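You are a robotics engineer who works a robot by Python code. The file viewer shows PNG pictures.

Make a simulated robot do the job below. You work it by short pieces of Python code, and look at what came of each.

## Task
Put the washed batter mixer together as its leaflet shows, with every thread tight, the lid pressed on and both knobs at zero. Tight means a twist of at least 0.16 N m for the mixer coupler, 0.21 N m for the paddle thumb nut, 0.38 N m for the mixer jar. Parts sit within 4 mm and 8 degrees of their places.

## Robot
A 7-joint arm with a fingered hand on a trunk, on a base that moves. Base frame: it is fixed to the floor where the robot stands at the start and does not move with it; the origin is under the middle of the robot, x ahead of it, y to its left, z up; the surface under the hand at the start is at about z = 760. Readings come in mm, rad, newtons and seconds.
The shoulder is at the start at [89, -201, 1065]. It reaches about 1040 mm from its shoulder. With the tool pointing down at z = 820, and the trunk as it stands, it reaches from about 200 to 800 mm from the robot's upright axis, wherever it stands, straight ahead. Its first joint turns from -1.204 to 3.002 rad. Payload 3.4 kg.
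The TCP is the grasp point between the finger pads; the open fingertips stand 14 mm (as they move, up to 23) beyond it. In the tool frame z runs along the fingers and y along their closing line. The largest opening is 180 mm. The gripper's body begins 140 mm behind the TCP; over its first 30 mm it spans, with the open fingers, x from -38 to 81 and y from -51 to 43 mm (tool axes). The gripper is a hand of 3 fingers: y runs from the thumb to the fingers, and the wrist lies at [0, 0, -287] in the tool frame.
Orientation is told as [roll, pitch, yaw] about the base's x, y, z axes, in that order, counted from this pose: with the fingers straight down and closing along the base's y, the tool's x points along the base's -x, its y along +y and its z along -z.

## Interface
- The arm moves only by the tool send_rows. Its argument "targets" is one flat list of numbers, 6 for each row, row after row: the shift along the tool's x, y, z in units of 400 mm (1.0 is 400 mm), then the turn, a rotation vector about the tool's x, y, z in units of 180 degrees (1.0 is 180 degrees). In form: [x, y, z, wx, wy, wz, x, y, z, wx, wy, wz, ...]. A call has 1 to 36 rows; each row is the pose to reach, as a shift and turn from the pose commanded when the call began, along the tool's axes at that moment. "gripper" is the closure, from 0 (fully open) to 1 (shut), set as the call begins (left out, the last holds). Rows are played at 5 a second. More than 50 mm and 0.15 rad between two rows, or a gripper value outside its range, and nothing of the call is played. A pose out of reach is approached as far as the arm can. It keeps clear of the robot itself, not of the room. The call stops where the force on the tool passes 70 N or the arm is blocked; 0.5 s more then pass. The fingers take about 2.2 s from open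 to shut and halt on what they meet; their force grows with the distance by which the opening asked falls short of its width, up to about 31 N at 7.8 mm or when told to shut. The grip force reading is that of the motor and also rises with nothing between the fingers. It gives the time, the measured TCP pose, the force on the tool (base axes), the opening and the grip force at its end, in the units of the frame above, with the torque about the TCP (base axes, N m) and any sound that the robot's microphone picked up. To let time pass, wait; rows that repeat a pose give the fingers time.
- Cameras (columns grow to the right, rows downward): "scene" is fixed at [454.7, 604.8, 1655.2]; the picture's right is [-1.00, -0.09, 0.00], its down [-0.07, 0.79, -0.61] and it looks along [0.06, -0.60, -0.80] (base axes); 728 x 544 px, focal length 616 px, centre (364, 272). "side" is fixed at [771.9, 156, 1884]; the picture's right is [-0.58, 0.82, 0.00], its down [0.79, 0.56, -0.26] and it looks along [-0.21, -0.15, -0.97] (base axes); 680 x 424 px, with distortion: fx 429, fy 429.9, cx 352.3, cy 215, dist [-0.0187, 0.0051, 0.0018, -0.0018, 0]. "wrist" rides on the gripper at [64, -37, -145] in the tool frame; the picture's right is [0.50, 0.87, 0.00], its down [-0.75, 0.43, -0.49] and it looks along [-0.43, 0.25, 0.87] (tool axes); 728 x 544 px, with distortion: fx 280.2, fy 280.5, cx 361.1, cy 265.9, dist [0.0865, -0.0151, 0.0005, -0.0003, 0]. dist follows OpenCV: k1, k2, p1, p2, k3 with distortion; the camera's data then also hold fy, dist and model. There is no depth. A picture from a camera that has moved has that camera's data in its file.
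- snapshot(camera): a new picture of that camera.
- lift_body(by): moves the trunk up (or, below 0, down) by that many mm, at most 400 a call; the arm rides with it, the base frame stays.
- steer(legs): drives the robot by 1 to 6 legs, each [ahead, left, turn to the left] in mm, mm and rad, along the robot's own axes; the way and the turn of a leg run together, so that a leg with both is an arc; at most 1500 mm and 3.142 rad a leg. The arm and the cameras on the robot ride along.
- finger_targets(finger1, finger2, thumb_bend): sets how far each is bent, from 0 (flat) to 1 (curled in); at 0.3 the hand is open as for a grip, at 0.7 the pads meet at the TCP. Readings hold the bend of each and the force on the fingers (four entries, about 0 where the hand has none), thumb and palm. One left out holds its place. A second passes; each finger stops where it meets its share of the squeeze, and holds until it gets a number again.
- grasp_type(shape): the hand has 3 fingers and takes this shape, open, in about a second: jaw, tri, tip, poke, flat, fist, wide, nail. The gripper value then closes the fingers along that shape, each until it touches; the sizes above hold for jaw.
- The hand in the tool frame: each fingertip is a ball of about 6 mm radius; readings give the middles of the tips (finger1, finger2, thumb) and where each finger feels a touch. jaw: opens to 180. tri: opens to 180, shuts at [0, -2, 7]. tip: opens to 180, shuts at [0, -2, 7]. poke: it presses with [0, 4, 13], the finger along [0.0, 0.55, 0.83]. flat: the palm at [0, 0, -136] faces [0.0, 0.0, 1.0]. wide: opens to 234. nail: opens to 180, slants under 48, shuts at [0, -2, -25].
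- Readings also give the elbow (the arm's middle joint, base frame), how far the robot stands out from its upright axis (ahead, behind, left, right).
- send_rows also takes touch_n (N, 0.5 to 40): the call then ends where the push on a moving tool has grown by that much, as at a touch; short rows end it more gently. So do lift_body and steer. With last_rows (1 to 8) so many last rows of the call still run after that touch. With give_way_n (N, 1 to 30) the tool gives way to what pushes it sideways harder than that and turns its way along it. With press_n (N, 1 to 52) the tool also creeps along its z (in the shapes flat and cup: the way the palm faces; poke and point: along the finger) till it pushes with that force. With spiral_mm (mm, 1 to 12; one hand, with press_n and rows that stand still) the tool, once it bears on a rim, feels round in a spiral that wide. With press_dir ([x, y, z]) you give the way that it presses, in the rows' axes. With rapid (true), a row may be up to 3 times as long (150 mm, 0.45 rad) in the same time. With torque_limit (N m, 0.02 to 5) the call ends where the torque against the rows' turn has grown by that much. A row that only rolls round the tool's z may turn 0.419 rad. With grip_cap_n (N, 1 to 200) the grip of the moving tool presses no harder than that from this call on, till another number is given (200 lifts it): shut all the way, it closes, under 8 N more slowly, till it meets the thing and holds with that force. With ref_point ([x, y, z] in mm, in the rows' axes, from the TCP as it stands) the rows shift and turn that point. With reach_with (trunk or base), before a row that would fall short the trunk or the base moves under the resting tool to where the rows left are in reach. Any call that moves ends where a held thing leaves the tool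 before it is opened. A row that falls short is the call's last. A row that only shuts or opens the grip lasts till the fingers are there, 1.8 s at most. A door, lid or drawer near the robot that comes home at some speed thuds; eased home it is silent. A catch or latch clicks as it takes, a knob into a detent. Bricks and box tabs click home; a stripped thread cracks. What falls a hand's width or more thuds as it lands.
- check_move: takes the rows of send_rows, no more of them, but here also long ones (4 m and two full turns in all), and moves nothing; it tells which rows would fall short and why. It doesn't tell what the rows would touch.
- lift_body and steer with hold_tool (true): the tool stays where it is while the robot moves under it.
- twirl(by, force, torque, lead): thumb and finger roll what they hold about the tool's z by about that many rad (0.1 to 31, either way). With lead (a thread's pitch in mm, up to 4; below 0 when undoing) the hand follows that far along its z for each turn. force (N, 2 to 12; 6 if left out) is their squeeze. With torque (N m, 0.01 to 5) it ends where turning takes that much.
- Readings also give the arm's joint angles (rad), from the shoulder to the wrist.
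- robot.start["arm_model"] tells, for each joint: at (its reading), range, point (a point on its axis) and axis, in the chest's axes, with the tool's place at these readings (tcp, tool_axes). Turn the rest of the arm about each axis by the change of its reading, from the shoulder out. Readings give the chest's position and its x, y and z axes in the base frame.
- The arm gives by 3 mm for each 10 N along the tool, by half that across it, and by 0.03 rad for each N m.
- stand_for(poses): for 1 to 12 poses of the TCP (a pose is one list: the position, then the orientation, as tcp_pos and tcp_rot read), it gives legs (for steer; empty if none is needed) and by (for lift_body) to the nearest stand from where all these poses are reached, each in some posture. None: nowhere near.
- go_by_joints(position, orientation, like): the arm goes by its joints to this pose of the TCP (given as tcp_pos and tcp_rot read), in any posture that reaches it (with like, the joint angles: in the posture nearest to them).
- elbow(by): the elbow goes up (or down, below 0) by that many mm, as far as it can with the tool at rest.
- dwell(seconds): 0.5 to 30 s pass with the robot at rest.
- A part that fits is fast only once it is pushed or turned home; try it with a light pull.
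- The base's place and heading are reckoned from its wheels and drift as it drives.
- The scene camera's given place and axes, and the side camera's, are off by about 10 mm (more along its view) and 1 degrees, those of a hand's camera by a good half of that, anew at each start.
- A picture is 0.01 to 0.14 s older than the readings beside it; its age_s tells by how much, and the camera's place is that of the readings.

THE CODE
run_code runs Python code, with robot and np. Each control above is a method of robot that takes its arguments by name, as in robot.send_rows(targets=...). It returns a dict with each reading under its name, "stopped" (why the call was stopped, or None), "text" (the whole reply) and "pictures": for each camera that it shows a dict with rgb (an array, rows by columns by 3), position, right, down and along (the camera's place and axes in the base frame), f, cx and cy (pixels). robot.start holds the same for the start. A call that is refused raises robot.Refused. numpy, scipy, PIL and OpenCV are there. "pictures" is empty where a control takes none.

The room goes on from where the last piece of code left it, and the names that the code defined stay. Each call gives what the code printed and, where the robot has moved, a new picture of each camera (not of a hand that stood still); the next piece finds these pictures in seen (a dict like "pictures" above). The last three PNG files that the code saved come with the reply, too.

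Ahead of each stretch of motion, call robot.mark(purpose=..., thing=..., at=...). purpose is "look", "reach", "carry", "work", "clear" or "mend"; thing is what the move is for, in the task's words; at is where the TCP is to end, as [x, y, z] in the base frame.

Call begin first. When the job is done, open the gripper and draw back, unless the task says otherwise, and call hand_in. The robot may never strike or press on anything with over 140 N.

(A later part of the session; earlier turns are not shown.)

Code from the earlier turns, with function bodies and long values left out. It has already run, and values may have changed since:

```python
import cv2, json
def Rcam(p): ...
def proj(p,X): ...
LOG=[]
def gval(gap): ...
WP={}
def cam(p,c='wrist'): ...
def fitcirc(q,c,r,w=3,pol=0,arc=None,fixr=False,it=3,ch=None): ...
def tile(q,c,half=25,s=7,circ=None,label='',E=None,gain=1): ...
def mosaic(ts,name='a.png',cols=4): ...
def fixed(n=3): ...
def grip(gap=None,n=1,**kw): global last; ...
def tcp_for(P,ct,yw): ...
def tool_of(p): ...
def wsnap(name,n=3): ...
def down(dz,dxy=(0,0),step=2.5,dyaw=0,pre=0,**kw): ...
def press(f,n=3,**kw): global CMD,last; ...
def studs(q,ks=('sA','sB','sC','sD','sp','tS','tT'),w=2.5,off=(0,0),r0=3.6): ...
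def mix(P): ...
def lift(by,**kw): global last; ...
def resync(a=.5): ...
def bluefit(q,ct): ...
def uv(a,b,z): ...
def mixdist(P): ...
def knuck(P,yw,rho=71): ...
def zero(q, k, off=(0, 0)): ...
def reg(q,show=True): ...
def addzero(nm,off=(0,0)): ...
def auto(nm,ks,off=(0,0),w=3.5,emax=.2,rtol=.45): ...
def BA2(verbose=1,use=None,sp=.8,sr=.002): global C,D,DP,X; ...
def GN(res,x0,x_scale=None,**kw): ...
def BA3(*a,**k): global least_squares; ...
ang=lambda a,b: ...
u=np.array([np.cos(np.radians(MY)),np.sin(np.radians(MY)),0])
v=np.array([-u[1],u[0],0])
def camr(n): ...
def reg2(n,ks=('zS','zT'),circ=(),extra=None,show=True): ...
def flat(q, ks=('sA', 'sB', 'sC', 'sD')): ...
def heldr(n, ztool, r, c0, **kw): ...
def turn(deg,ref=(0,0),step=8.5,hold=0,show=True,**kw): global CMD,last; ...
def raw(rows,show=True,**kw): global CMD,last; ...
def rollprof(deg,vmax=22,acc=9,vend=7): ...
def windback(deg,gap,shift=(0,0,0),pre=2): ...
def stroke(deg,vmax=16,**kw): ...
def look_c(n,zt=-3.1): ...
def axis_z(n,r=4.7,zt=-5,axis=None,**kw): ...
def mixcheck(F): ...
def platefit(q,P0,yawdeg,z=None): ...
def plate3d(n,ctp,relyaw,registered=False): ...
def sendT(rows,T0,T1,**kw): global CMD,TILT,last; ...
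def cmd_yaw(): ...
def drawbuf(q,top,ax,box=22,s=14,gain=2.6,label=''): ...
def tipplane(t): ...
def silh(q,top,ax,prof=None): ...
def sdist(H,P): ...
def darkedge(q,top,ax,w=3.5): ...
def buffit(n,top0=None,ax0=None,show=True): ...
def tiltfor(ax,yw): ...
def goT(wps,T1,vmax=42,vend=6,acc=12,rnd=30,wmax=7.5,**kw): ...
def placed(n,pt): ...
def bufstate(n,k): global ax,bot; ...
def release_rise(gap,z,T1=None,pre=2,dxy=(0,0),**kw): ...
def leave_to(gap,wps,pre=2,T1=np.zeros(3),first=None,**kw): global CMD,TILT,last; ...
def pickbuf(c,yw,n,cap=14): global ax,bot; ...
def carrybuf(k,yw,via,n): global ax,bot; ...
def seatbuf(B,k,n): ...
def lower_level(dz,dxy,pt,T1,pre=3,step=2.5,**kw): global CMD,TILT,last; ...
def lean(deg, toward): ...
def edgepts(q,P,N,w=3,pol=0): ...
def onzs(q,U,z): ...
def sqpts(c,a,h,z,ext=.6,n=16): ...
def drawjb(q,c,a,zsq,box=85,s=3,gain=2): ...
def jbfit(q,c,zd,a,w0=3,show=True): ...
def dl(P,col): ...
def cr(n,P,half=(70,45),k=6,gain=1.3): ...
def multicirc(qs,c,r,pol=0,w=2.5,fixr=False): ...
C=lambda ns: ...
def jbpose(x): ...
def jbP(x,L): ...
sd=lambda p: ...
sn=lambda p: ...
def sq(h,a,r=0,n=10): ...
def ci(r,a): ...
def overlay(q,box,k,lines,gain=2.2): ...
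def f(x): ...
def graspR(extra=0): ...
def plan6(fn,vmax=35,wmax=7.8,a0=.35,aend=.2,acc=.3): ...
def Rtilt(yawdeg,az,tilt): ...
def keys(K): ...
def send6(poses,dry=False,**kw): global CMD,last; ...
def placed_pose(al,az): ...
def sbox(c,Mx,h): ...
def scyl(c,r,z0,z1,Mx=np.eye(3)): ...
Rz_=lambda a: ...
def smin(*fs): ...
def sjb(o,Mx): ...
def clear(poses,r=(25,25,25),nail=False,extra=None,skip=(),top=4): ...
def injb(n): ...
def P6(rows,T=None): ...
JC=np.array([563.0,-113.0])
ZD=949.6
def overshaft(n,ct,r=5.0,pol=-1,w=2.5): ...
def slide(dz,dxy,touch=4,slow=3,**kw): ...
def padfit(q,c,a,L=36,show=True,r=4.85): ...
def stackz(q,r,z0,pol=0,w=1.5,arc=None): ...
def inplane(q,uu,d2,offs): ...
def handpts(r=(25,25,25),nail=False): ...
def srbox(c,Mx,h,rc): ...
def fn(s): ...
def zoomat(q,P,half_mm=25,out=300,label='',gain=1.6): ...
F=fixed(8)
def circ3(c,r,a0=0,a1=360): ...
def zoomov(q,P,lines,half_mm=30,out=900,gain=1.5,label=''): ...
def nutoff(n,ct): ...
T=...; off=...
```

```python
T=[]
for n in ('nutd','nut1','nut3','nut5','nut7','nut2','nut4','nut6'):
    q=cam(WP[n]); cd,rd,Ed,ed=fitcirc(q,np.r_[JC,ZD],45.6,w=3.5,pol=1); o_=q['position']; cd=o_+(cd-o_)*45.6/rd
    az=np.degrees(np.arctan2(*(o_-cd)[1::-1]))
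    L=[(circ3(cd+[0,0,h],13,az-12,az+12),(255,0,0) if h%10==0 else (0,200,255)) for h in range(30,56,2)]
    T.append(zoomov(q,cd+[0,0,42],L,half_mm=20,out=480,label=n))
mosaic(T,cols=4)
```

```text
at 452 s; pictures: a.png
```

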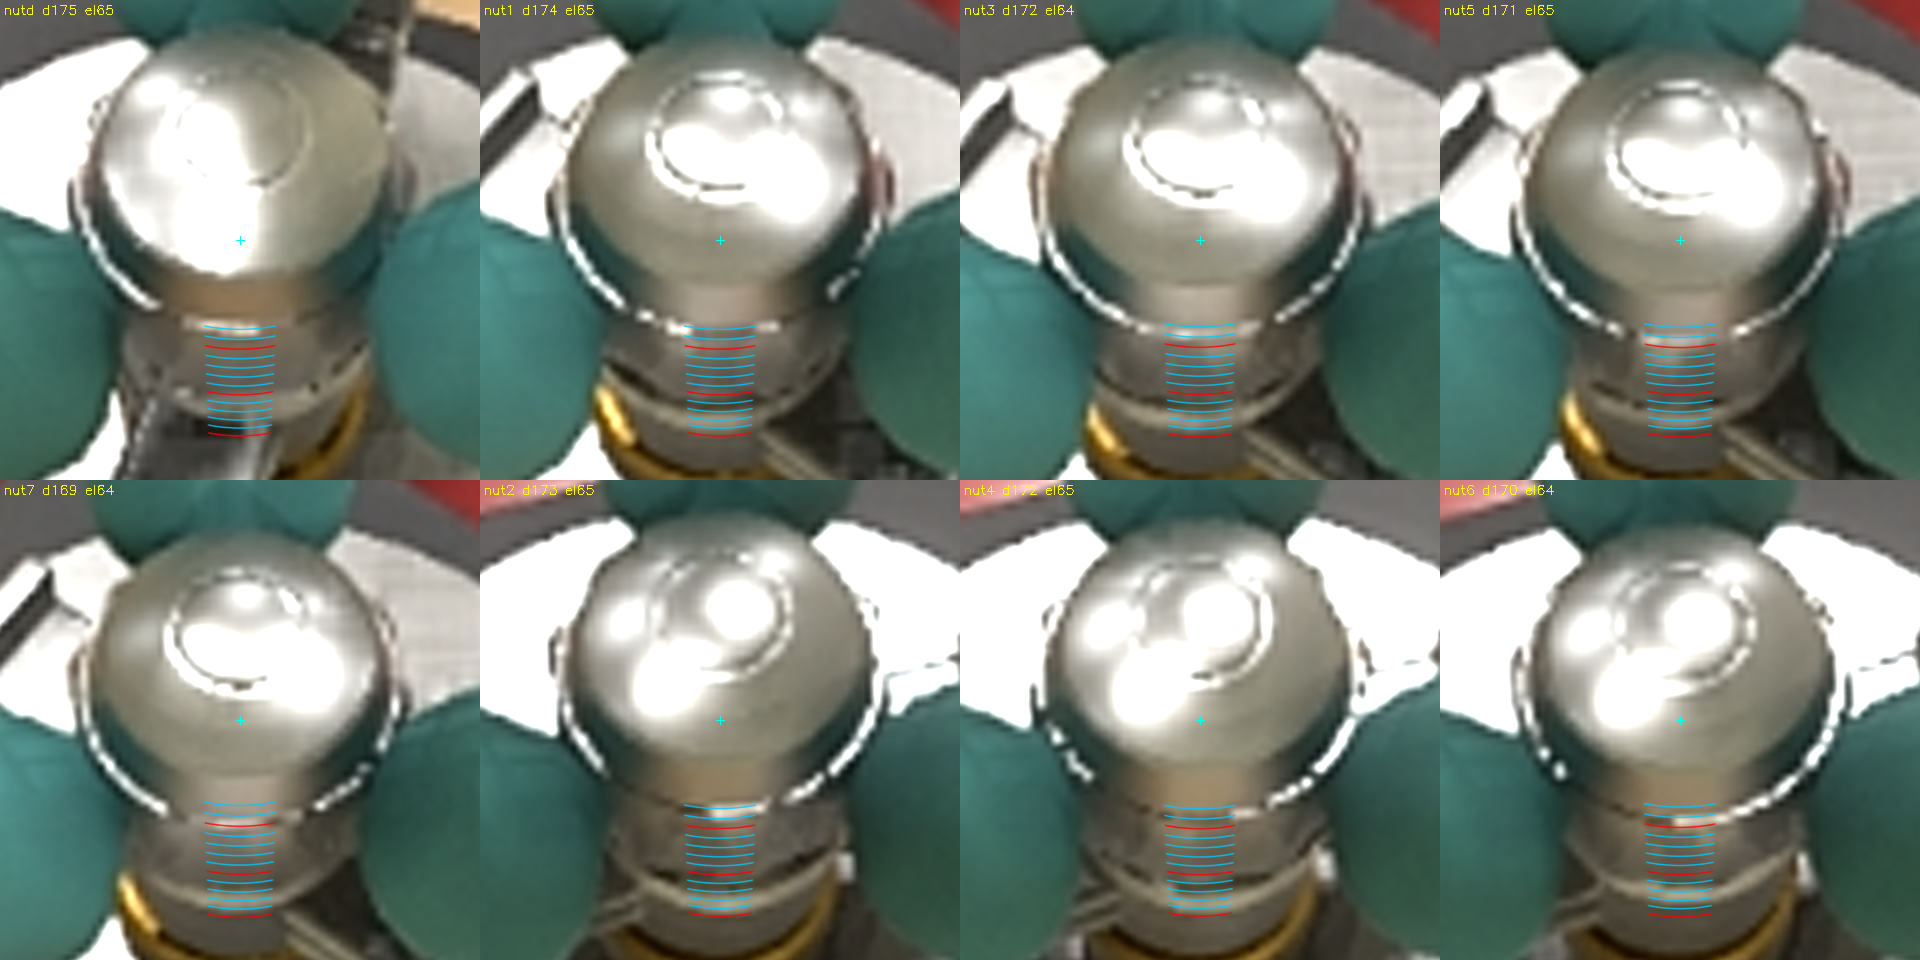

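```python
r=windback(220,32,shift=(-.3,.4,-4.0))
r=grip(None,grip_cap_n=20)
off,T=nutoff('nut8',np.array([0,0,17.0]))
if abs(off[0])<2.5 and abs(off[1])<2.5 and 34.0<off[2]<38.5:
    r=stroke(210,vmax=9,torque_limit=0.10)
    off,T2=nutoff('nut9',np.array([0,0,17.0])); T+=T2
mosaic(T,cols=2)
```

```text
t 455.7 stop: None | p [564.5, -114.8, 1002.9] rot [ 0.1 -0.4 38. ] F [-1.2, 0.0, -0.7] T [0.02, 0.04, -0.02] gap 29.9 ff 0.0
   tips [[16.0, 11.0, 6.1], [-16.5, 9.7, 6.7], [-0.1, -18.5, 6.5]] fF [1.3, 1.3, 0.1, 0.0, 1.8, 0.1] q [1.274, 1.066, -1.091, 2.101, 1.527, -1.812, -1.239]
   > touch: [[12.2, 7.1, 5.0], [-12.0, 7.7, 6.4], [0.2, -13.7, 6.1]]
   > joints allow a turn about the tool's z of: [4.189, -1.745]
t 456.5 stop: None | p [564.5, -114.8, 1002.5] rot [ 0.1 -0.4 38. ] F [0.3, -0.5, 0.2] T [0.03, 0.04, 0.02] gap 28.6 ff 19.9
   tips [[14.4, 10.5, 5.8], [-15.3, 8.6, 6.3], [-0.4, -17.8, 4.6]] fF [17.1, 17.1, 0.1, 0.1, 18.3, 0.0] q [1.272, 1.066, -1.091, 2.101, 1.527, -1.81, -1.237]
   > mean force: [0.29, 0.06, 0.06]
   > touch: [[11.5, 7.9, 6.4], [-11.8, 6.7, 5.9], [0.3, -14.0, 4.6]]
   > joints allow a turn about the tool's z of: [4.189, -1.745]
disc [ 563.15 -114.76  948.69] e 0.08 48 nut bottom - disc [ 0.05 -0.74 36.29]
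t 461.8 stop: None | p [563.4, -114.6, 1003.4] rot [  -0.1   -0.1 -171.8] F [-1.3, -2.4, 0.0] T [-0.06, 0.03, 0.07] gap 28.4 ff 20.0
   tips [[15.0, 8.7, 6.0], [-13.4, 8.4, 6.4], [-0.4, -17.8, 4.6]] fF [18.6, 17.0, 0.0, 0.0, 18.3, 0.0] q [1.241, 1.049, -1.056, 2.094, 1.515, -1.836, 2.423]
   > touch: [[12.1, 6.8, 5.8], [-10.3, 8.2, 5.4], [-0.4, -14.1, 5.1]]
   > joints allow a turn about the tool's z of: [0.524, -5.411]
disc [ 563.96 -115.61  949.22] e 0.08 45 nut bottom - disc [-0.15  0.72 35.41]
at 462 s; pictures: scene, wrist, side, a.png
```

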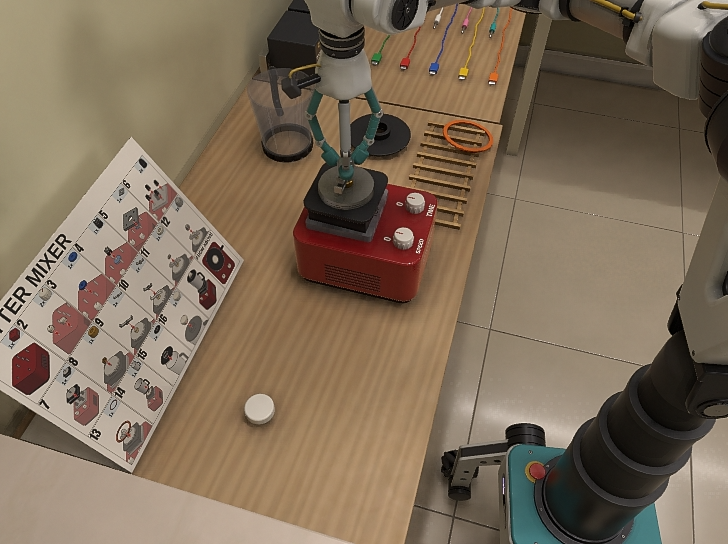

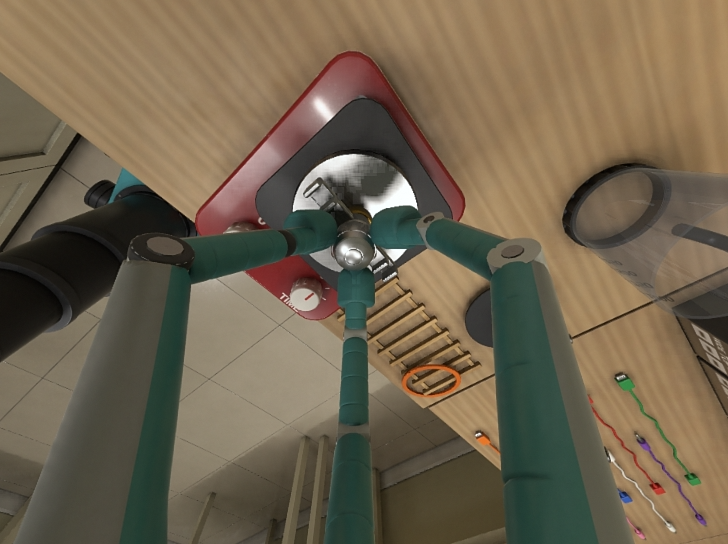

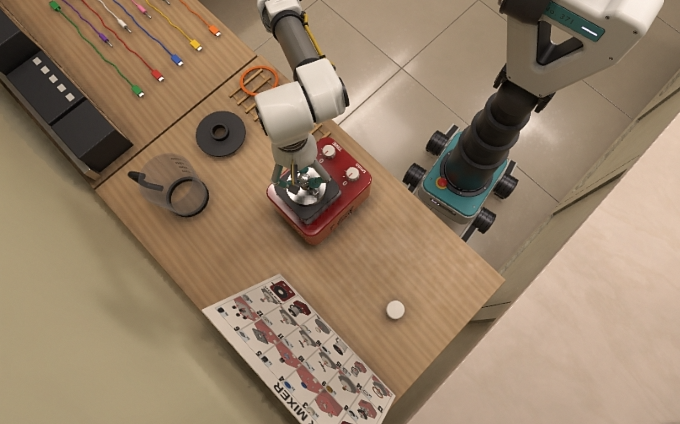

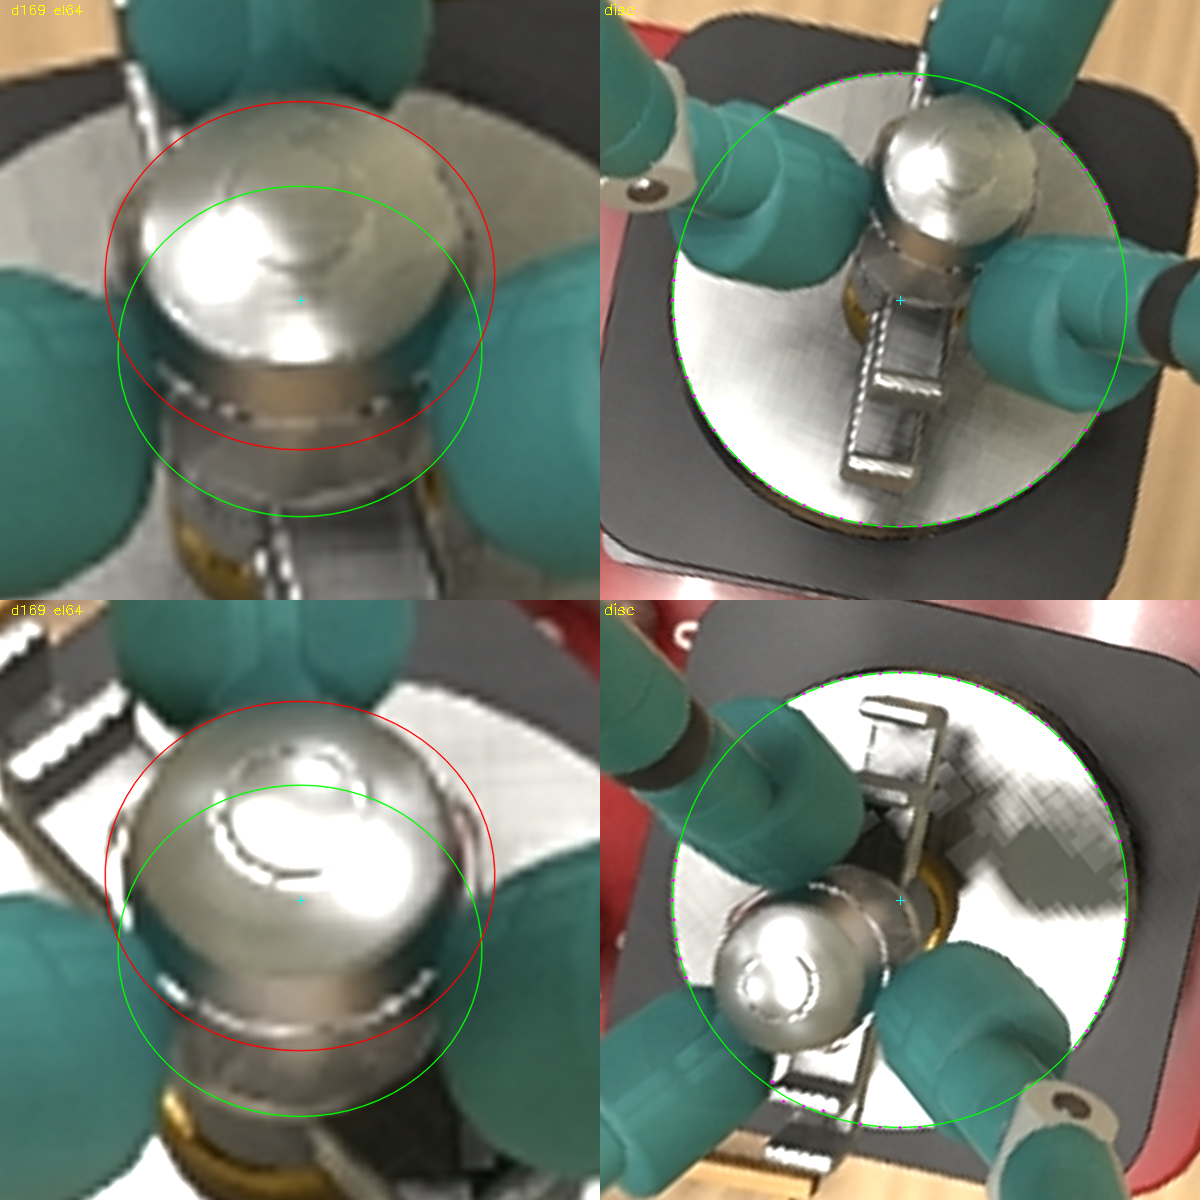

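```python
r=turn(24,step=2,torque_limit=0.24)
off,T=nutoff('nut10',np.array([0,0,17.0])); mosaic(T,cols=2)
```

```text
t 464.5 stop: None | p [564.4, -117.0, 1002.5] rot [ -0.1  -0.2 164.2] F [-0.3, 1.5, -0.9] T [-0.02, 0.04, 0.12] gap 28.6 ff 20.2
   tips [[15.0, 8.7, 6.0], [-13.4, 8.4, 6.4], [-0.1, -17.3, 6.4]] fF [17.3, 16.2, 0.0, 0.0, 19.2, 0.1] q [1.227, 1.051, -1.04, 2.094, 1.513, -1.841, 2.838]
   > touch: [[12.4, 6.3, 6.4], [-10.7, 8.1, 5.3], [0.4, -14.0, 6.3]]
   > joints allow a turn about the tool's z of: [0.175, -5.76]
disc [ 564.38 -115.39  948.66] e 0.09 44 nut bottom - disc [ 0.17 -0.16 35.5 ]
at 465 s; pictures: scene, wrist, side, a.png
```

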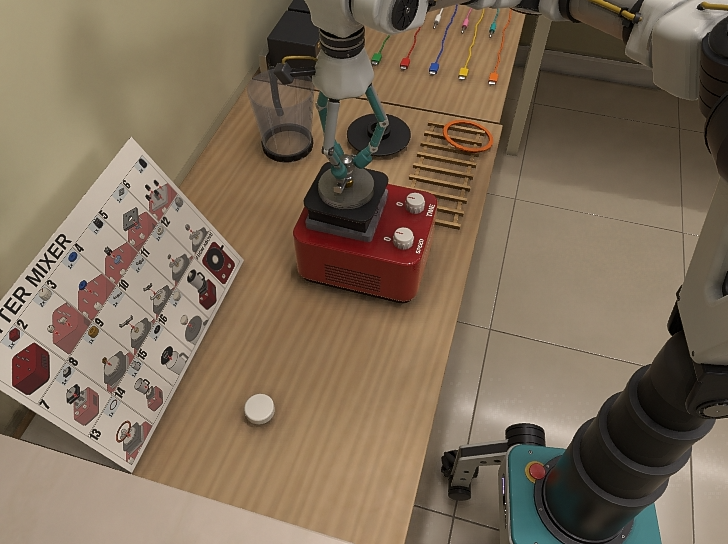

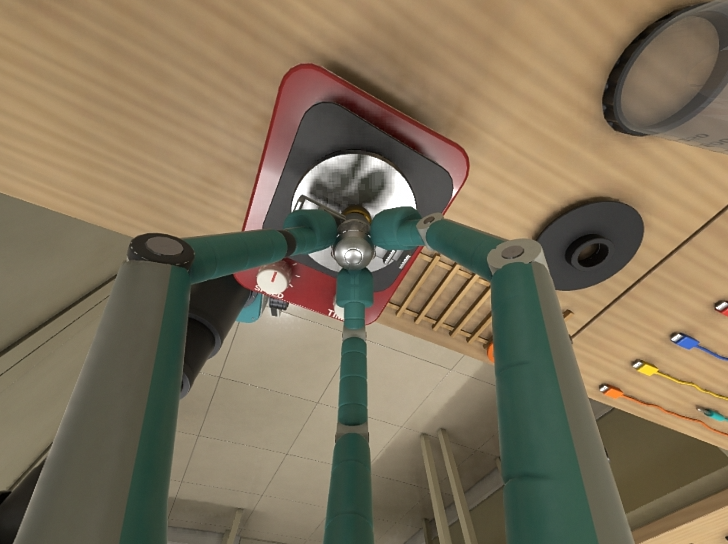

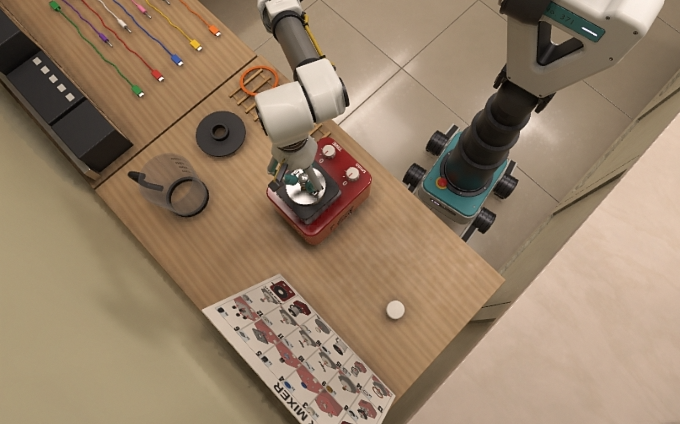

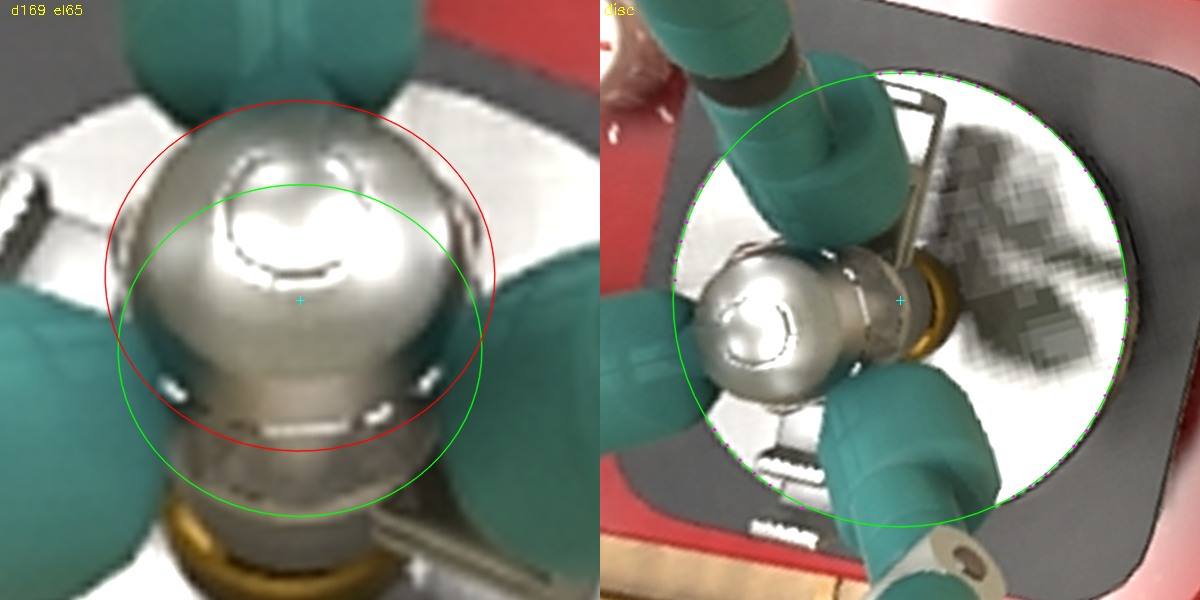

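```python
F2=fixed(8)
T=[zoomat(F['scene'],np.r_[JC,925.],half_mm=110,out=880,gain=2.0,label='before'),zoomat(F2['scene'],np.r_[JC,925.],half_mm=110,out=880,gain=2.0,label='now')]
mosaic(T,'b.png')
T=[]
for n in ('w_rel','nut7','nut9','nut10'):
    q=cam(WP[n]); cd,rd,Ed,ed=fitcirc(q,np.r_[JC,ZD],45.6,w=3.5,pol=1); o_=q['position']; cd=o_+(cd-o_)*45.6/rd
    c=cd-[0,0,12]; im=tile(q,c,85,3,None,n,gain=2.0)
    S=np.array([c+60*(a*np.r_[u[:2],0]+b*np.r_[v[:2],0]) for a,b in ((1,1),(1,-1),(-1,-1),(-1,1),(1,1))])
    cv2.polylines(im,[(np.c_[(S[:,0]-c[0]+85)*3,(85-(S[:,1]-c[1]))*3]*16).astype(np.int32)],False,(0,255,0),1,cv2.LINE_AA,4); T.append(im)
mosaic(T)
```

```text
at 465 s; pictures: b.png
```

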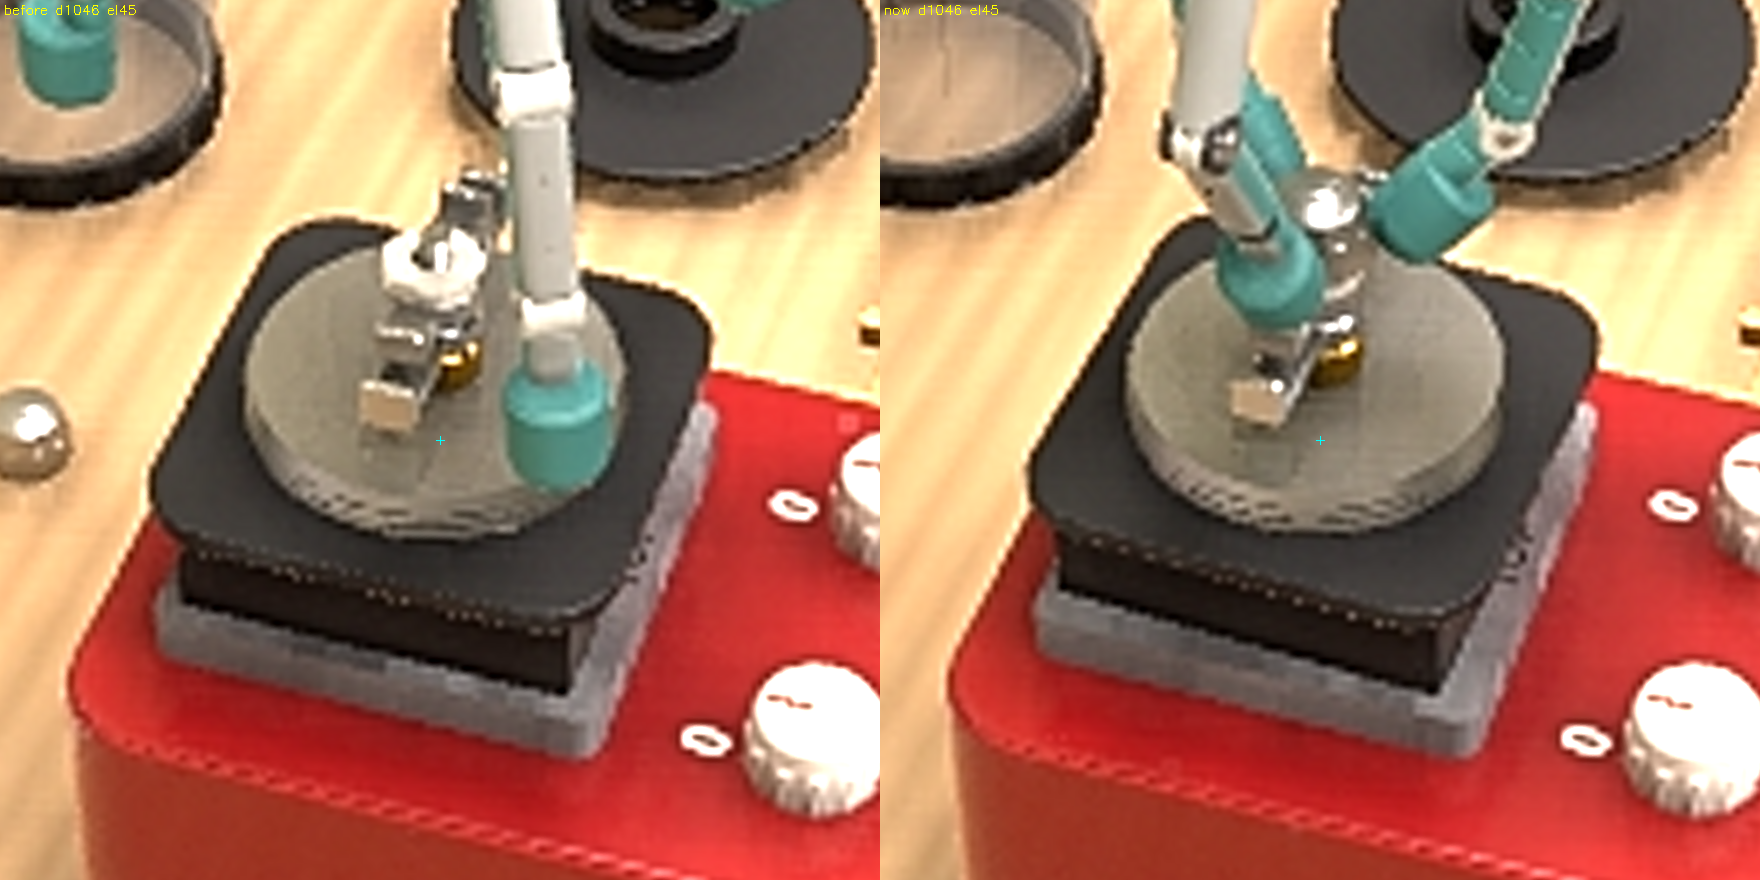

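```python
T=[]
for n in ('w_rel','nut7','nut8','nut9','nut10'):
    x,im=jbfit(cam(WP[n]),JC,ZD,-11); T.append(im)
for f_ in (F,F2): 
    x,im=jbfit(f_['scene'],JC,ZD,-11)
mixcheck(F2)
mosaic([T[0],T[1],T[4]])
```

```text
jar base [ 565.26 -115.18  948.59   -9.72] res 0.1 67 95
jar base [ 563.49 -113.56  948.73  -11.88] res 0.1 46 66
jar base [ 563.14 -114.71  948.65  -11.36] res 0.09 48 78
jar base [ 563.87 -115.72  949.08  -12.78] res 0.1 45 70
jar base [ 564.34 -115.36  948.59  -13.41] res 0.09 44 69
jar base [ 563.75 -112.23  951.68   -9.96] res 0.3 45 61
jar base [ 562.47 -101.76  961.36  -11.77] res 0.48 47 81
scene [('kS', array([-0.2, -1. ]), 0.11), ('kT', array([-0.1, -0.9]), 0.19), ('zS', array([ 0. , -0.4]), 0.86), ('zT', array([-0.4, -0.4]), 0.81)]
side [('kS', array([-1.1, -1. ]), 0.3), ('kT', array([-1. , -1.1]), 0.2), ('zS', array([-0.9, -0.8]), 0.82), ('zT', array([-0.4, -1.1]), 0.75)]
at 465 s; pictures: none, as the robot has not moved
```

```python
r=windback(170,38,shift=(0,0,0),pre=3)
r=grip(None,grip_cap_n=22)
off,T=nutoff('nut11',np.array([0,0,17.0]))
if abs(off[0])<2.5 and abs(off[1])<2.5 and 33.5<off[2]<38.0:
    r=turn(140,step=4,torque_limit=0.25)
    off,T2=nutoff('nut12',np.array([0,0,17.0])); T+=T2
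    x,im=jbfit(cam(WP['nut12']),JC,ZD,-13)
mosaic(T,cols=2)
```

```text
t 468.3 stop: None | p [563.6, -114.7, 1003.7] rot [  0.1   0.  -26.1] F [-0.5, -0.3, 0.0] T [-0.02, 0.02, -0.03] gap 36.7 ff 0.2
   tips [[22.3, 12.0, 6.6], [-21.6, 13.0, 7.3], [-0.3, -25.2, 7.6]] fF [0.0, 0.0, 0.0, 0.0, 0.0, 0.0] q [1.255, 1.058, -1.07, 2.1, 1.518, -1.826, -0.12]
   > joints allow a turn about the tool's z of: [3.142, -2.793]
t 469.6 stop: None | p [562.7, -115.3, 1002.6] rot [  0.1   0.  -26.1] F [-1.0, -1.1, 0.2] T [0.05, -0.02, -0.02] gap 22.7 ff 21.5
   tips [[13.7, 8.3, 7.4], [-15.3, 10.8, 6.6], [0.3, -15.7, 6.5]] fF [20.3, 20.8, 0.0, 0.0, 23.9, 0.1] q [1.253, 1.058, -1.072, 2.101, 1.518, -1.826, -0.119]
   > mean force: [-0.44, -0.5, 0.31]
   > touch: [[11.8, 7.2, 6.9], [-11.7, 8.4, 6.6], [0.5, -12.4, 7.6]]
   > joints allow a turn about the tool's z of: [3.142, -2.793]
disc [ 564.42 -115.58  948.81] e 0.1 48 nut bottom - disc [-1.19 -0.38 35.78]
t 475.0 stop: stopped in row 20: the torque grew by the amount asked; the commanded pose is now the measured one | p [562.9, -114.8, 1002.3] rot [  -0.1    0.2 -100.7] F [0.3, -0.4, -0.2] T [-0.04, -0.02, 0.25] gap 23.4 ff 21.9
   tips [[15.1, 8.7, 6.9], [-14.9, 7.7, 6.8], [0.3, -15.7, 6.5]] fF [22.6, 21.5, 0.0, 0.0, 22.5, 0.0] q [1.248, 1.056, -1.056, 2.1, 1.522, -1.833, 1.18]
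   > touch: [[12.5, 6.2, 7.1], [-13.0, 7.0, 7.0], [-0.2, -13.1, 6.9]]
   > joints allow a turn about the tool's z of: [1.745, -4.189]
   > stopped in row 20: the torque grew by the amount asked; the commanded pose is now the measured one
disc [ 563.66 -115.67  948.94] e 0.09 51 nut bottom - disc [-0.69  0.98 35.56]
jar base [ 563.66 -115.78  948.72  -12.72] res 0.09 51 75
at 475 s; pictures: scene, wrist, side, a.png
```

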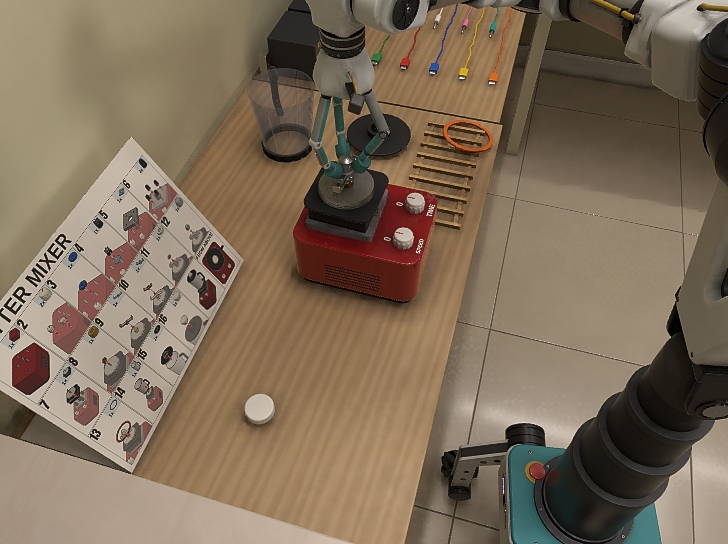

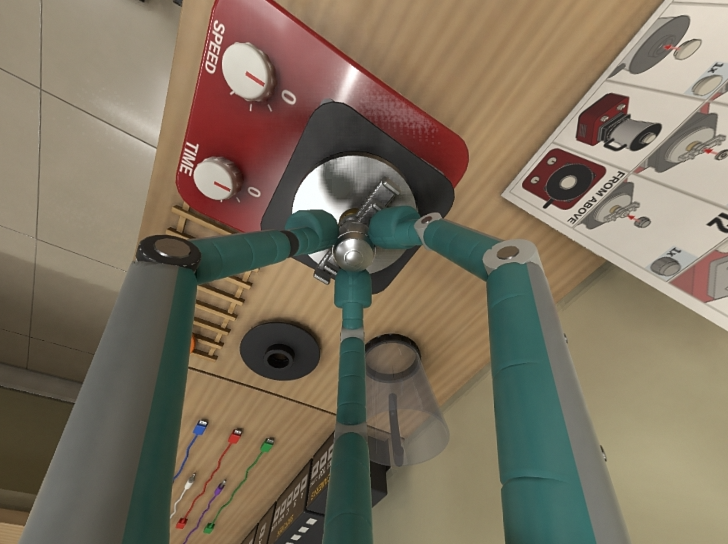

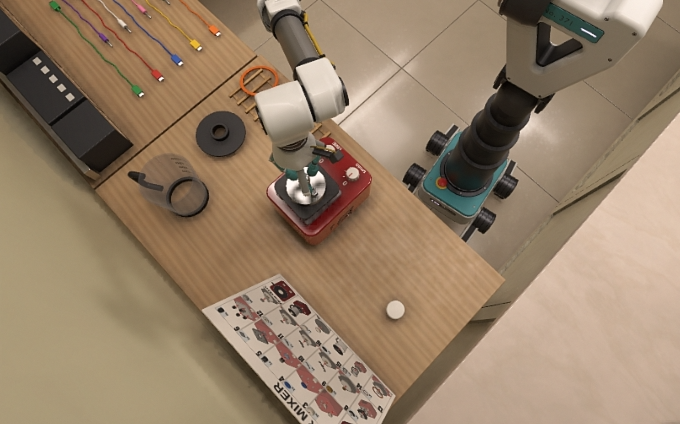

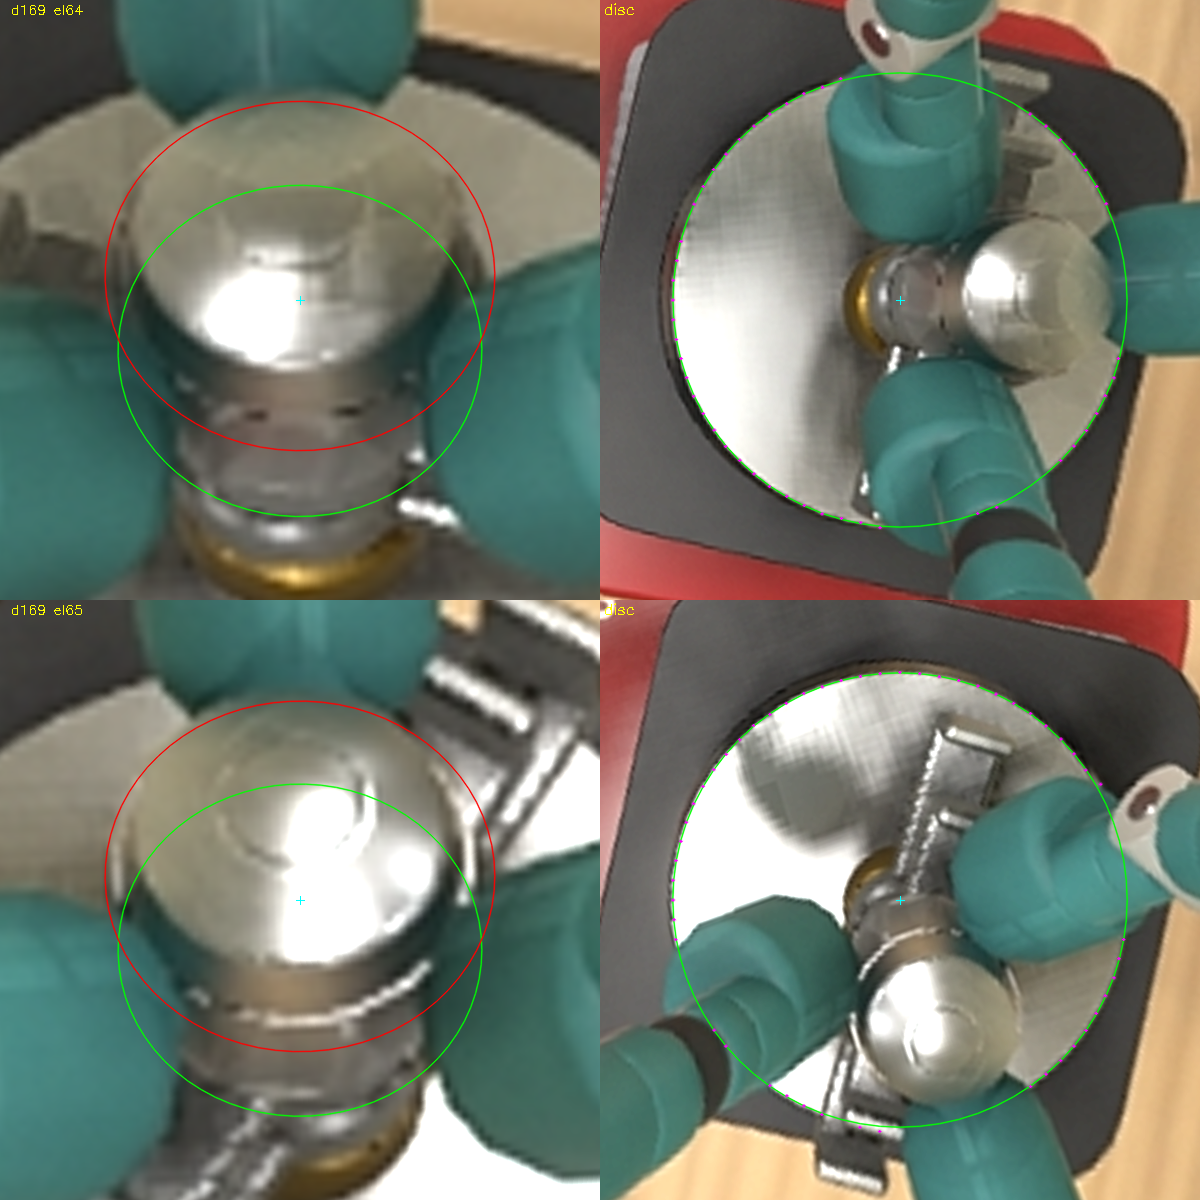

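```python
T=[]
for n in ('nut7','nut10','nut12'):
    q=cam(WP[n]); x,_=jbfit(q,JC,ZD,-12.5)
    c=np.r_[x[:2],x[2]+30]; im=tile(q,c,48,7,None,n,gain=1.3)
    for a,col in ((80,(255,0,0)),(76,(0,255,0)),(72,(0,160,255))):
        d=np.array([np.cos(np.radians(a)),-np.sin(np.radians(a))])*46*7
        cv2.line(im,tuple(np.round(336+d).astype(int).tolist()),tuple(np.round(336-d).astype(int).tolist()),col,1,cv2.LINE_AA)
    T.append(im)
mosaic(T)
```

```text
jar base [ 563.48 -113.56  948.75  -11.88] res 0.11 46 66
jar base [ 564.35 -115.37  948.59  -13.42] res 0.1 44 69
jar base [ 563.66 -115.78  948.72  -12.72] res 0.1 51 75
at 475 s; pictures: none, as the robot has not moved
```

View a.png

```text
The path a.png is not an absolute path, it should start with `/`. Maybe you meant /a.png?
```

```python
mosaic(T,cols=2)
```

```text
at 475 s; pictures: a.png
```

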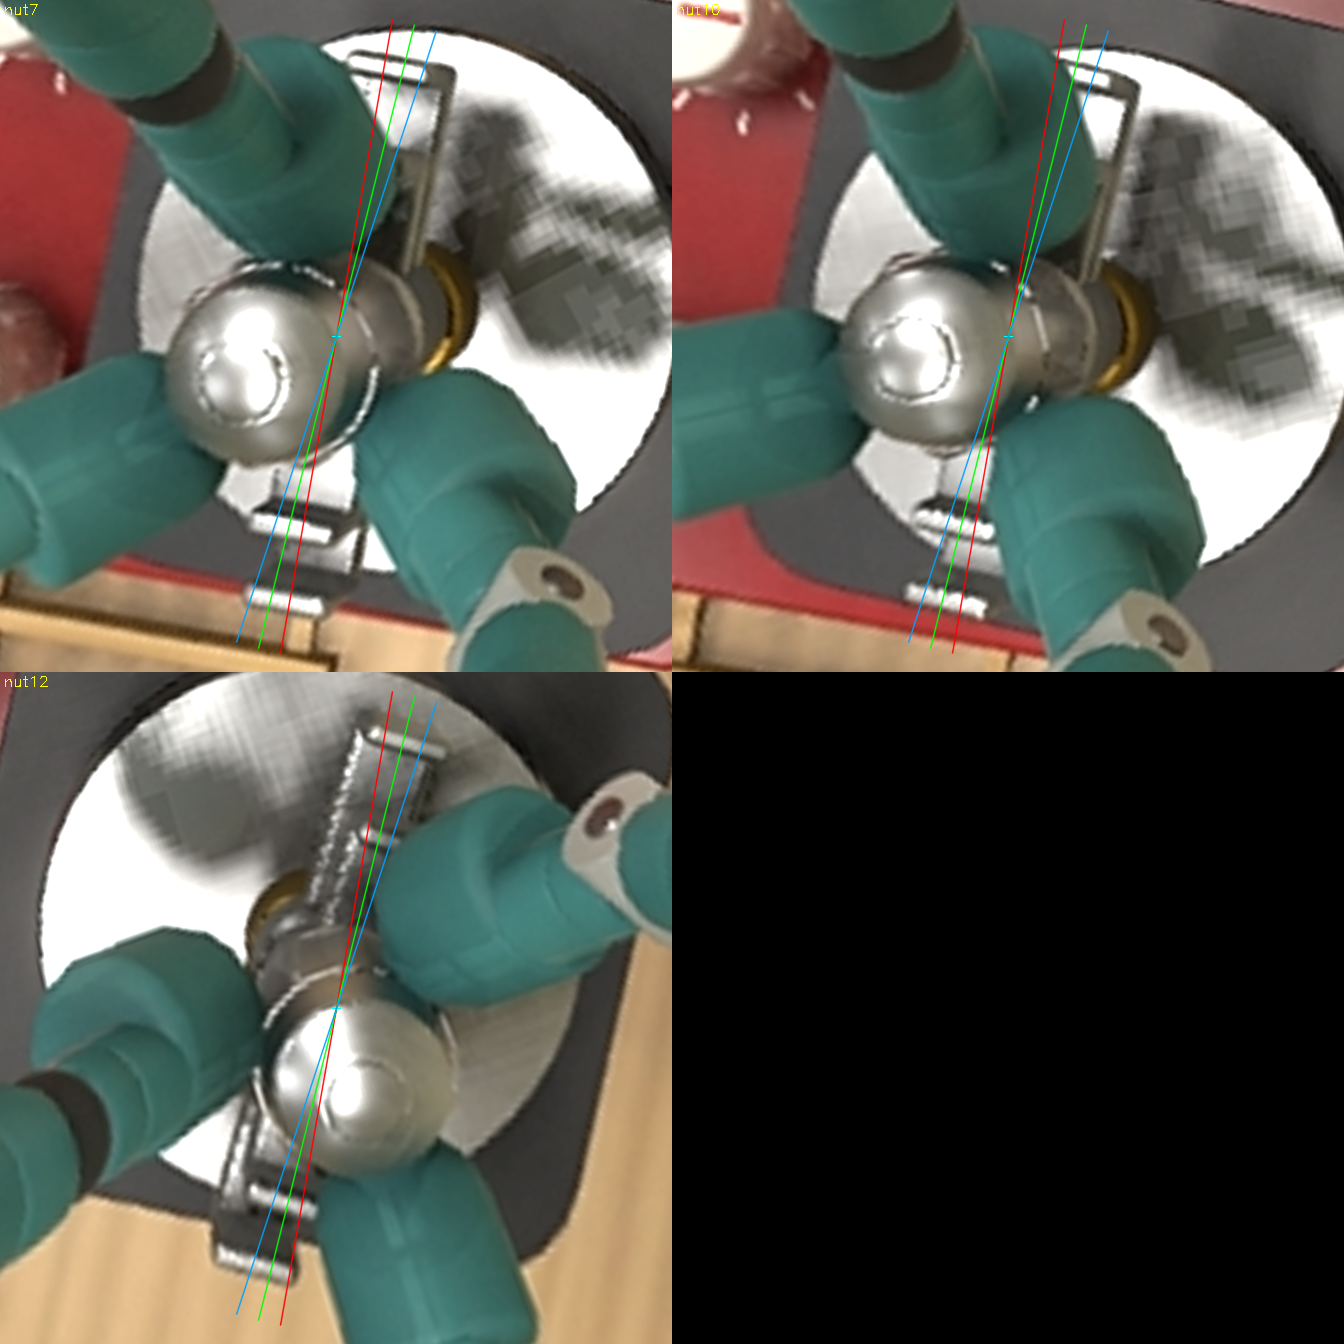

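```python
r=turn(30,step=3,torque_limit=0.10)
wsnap('nut13'); x,im=jbfit(cam(WP['nut13']),JC,ZD,-12.5)
```

```text
t 477.5 stop: stopped in row 6: the torque grew by the amount asked; the commanded pose is now the measured one | p [562.1, -114.4, 1000.7] rot [  -0.2    0.3 -114.7] F [0.1, 1.6, 0.7] T [-0.04, -0.02, 0.27] gap 23.5 ff 22.2
   tips [[15.1, 8.7, 6.9], [-14.9, 7.7, 6.8], [0.3, -15.7, 6.5]] fF [23.3, 21.6, 0.0, 0.0, 21.8, 0.1] q [1.237, 1.056, -1.047, 2.098, 1.52, -1.834, 1.422]
   > touch: [[11.7, 7.5, 7.5], [-11.6, 7.0, 7.5], [-0.1, -12.7, 6.7]]
   > joints allow a turn about the tool's z of: [1.571, -4.363]
   > stopped in row 6: the torque grew by the amount asked; the commanded pose is now the measured one
jar base [ 563.4  -115.6   948.57  -12.69] res 0.09 49 73
at 478 s; pictures: scene, wrist, side
```

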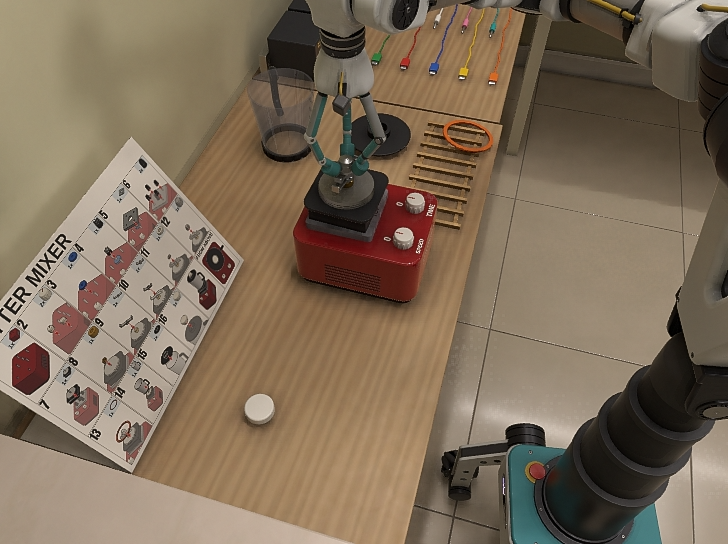

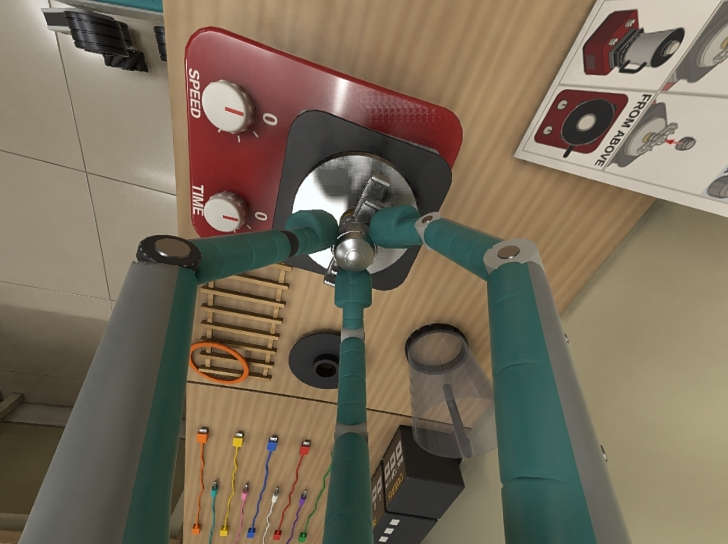

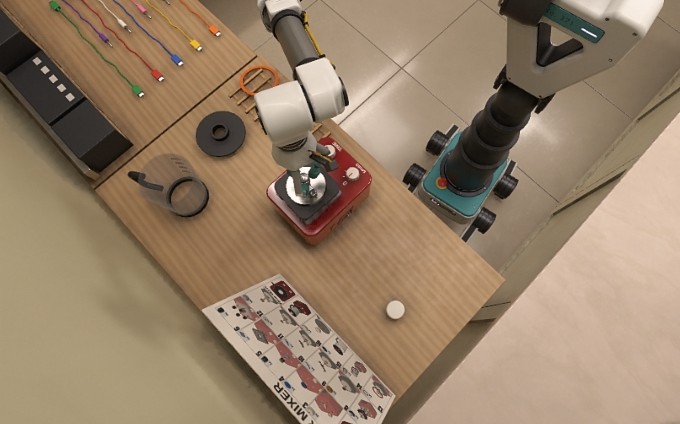

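```python
F=fixed(8); G=np.array([340,-480,775.])
L=[]
for n in WP:
    q=cam(WP[n]); Xc=Rcam(q)@(G-q['position'])
    if Xc[2]<50: continue
    c=proj(q,G)[0]
    if 30<c[0]<700 and 30<c[1]<515 and abs(Xc[0]/Xc[2])<1.2 and abs(Xc[1]/Xc[2])<.9: L.append((np.linalg.norm(Xc),n))
L.sort(); print([(round(a),b) for a,b in L][:40])
T=[zoomat(F['scene'],G,80,480,label='scene',gain=1.2),zoomat(F['side'],G,80,480,label='side',gain=1.1)]+[zoomat(cam(WP[n]),G,80,480,label=n,gain=1.3) for _,n in L[:9]]+[zoomat(cam(WP['nut13']),G,80,480,label='nut13',gain=1.3)]
mosaic(T,cols=4)
```

```text
[(556, 'w44'), (558, 'w43'), (560, 'w41'), (572, 'pld'), (572, 'nut6'), (575, 'nut4'), (575, 'nut2'), (589, 'pls'), (589, 'pls2'), (604, 'plr'), (606, 'nut12'), (606, 'nut10'), (614, 'nut13'), (615, 'nut7'), (617, 'nut5'), (618, 'nut3'), (619, 'nut1'), (619, 'nut9'), (736, 'm2'), (737, 'm3'), (747, 'm4'), (786, 'm1')]
at 478 s; pictures: a.png
```

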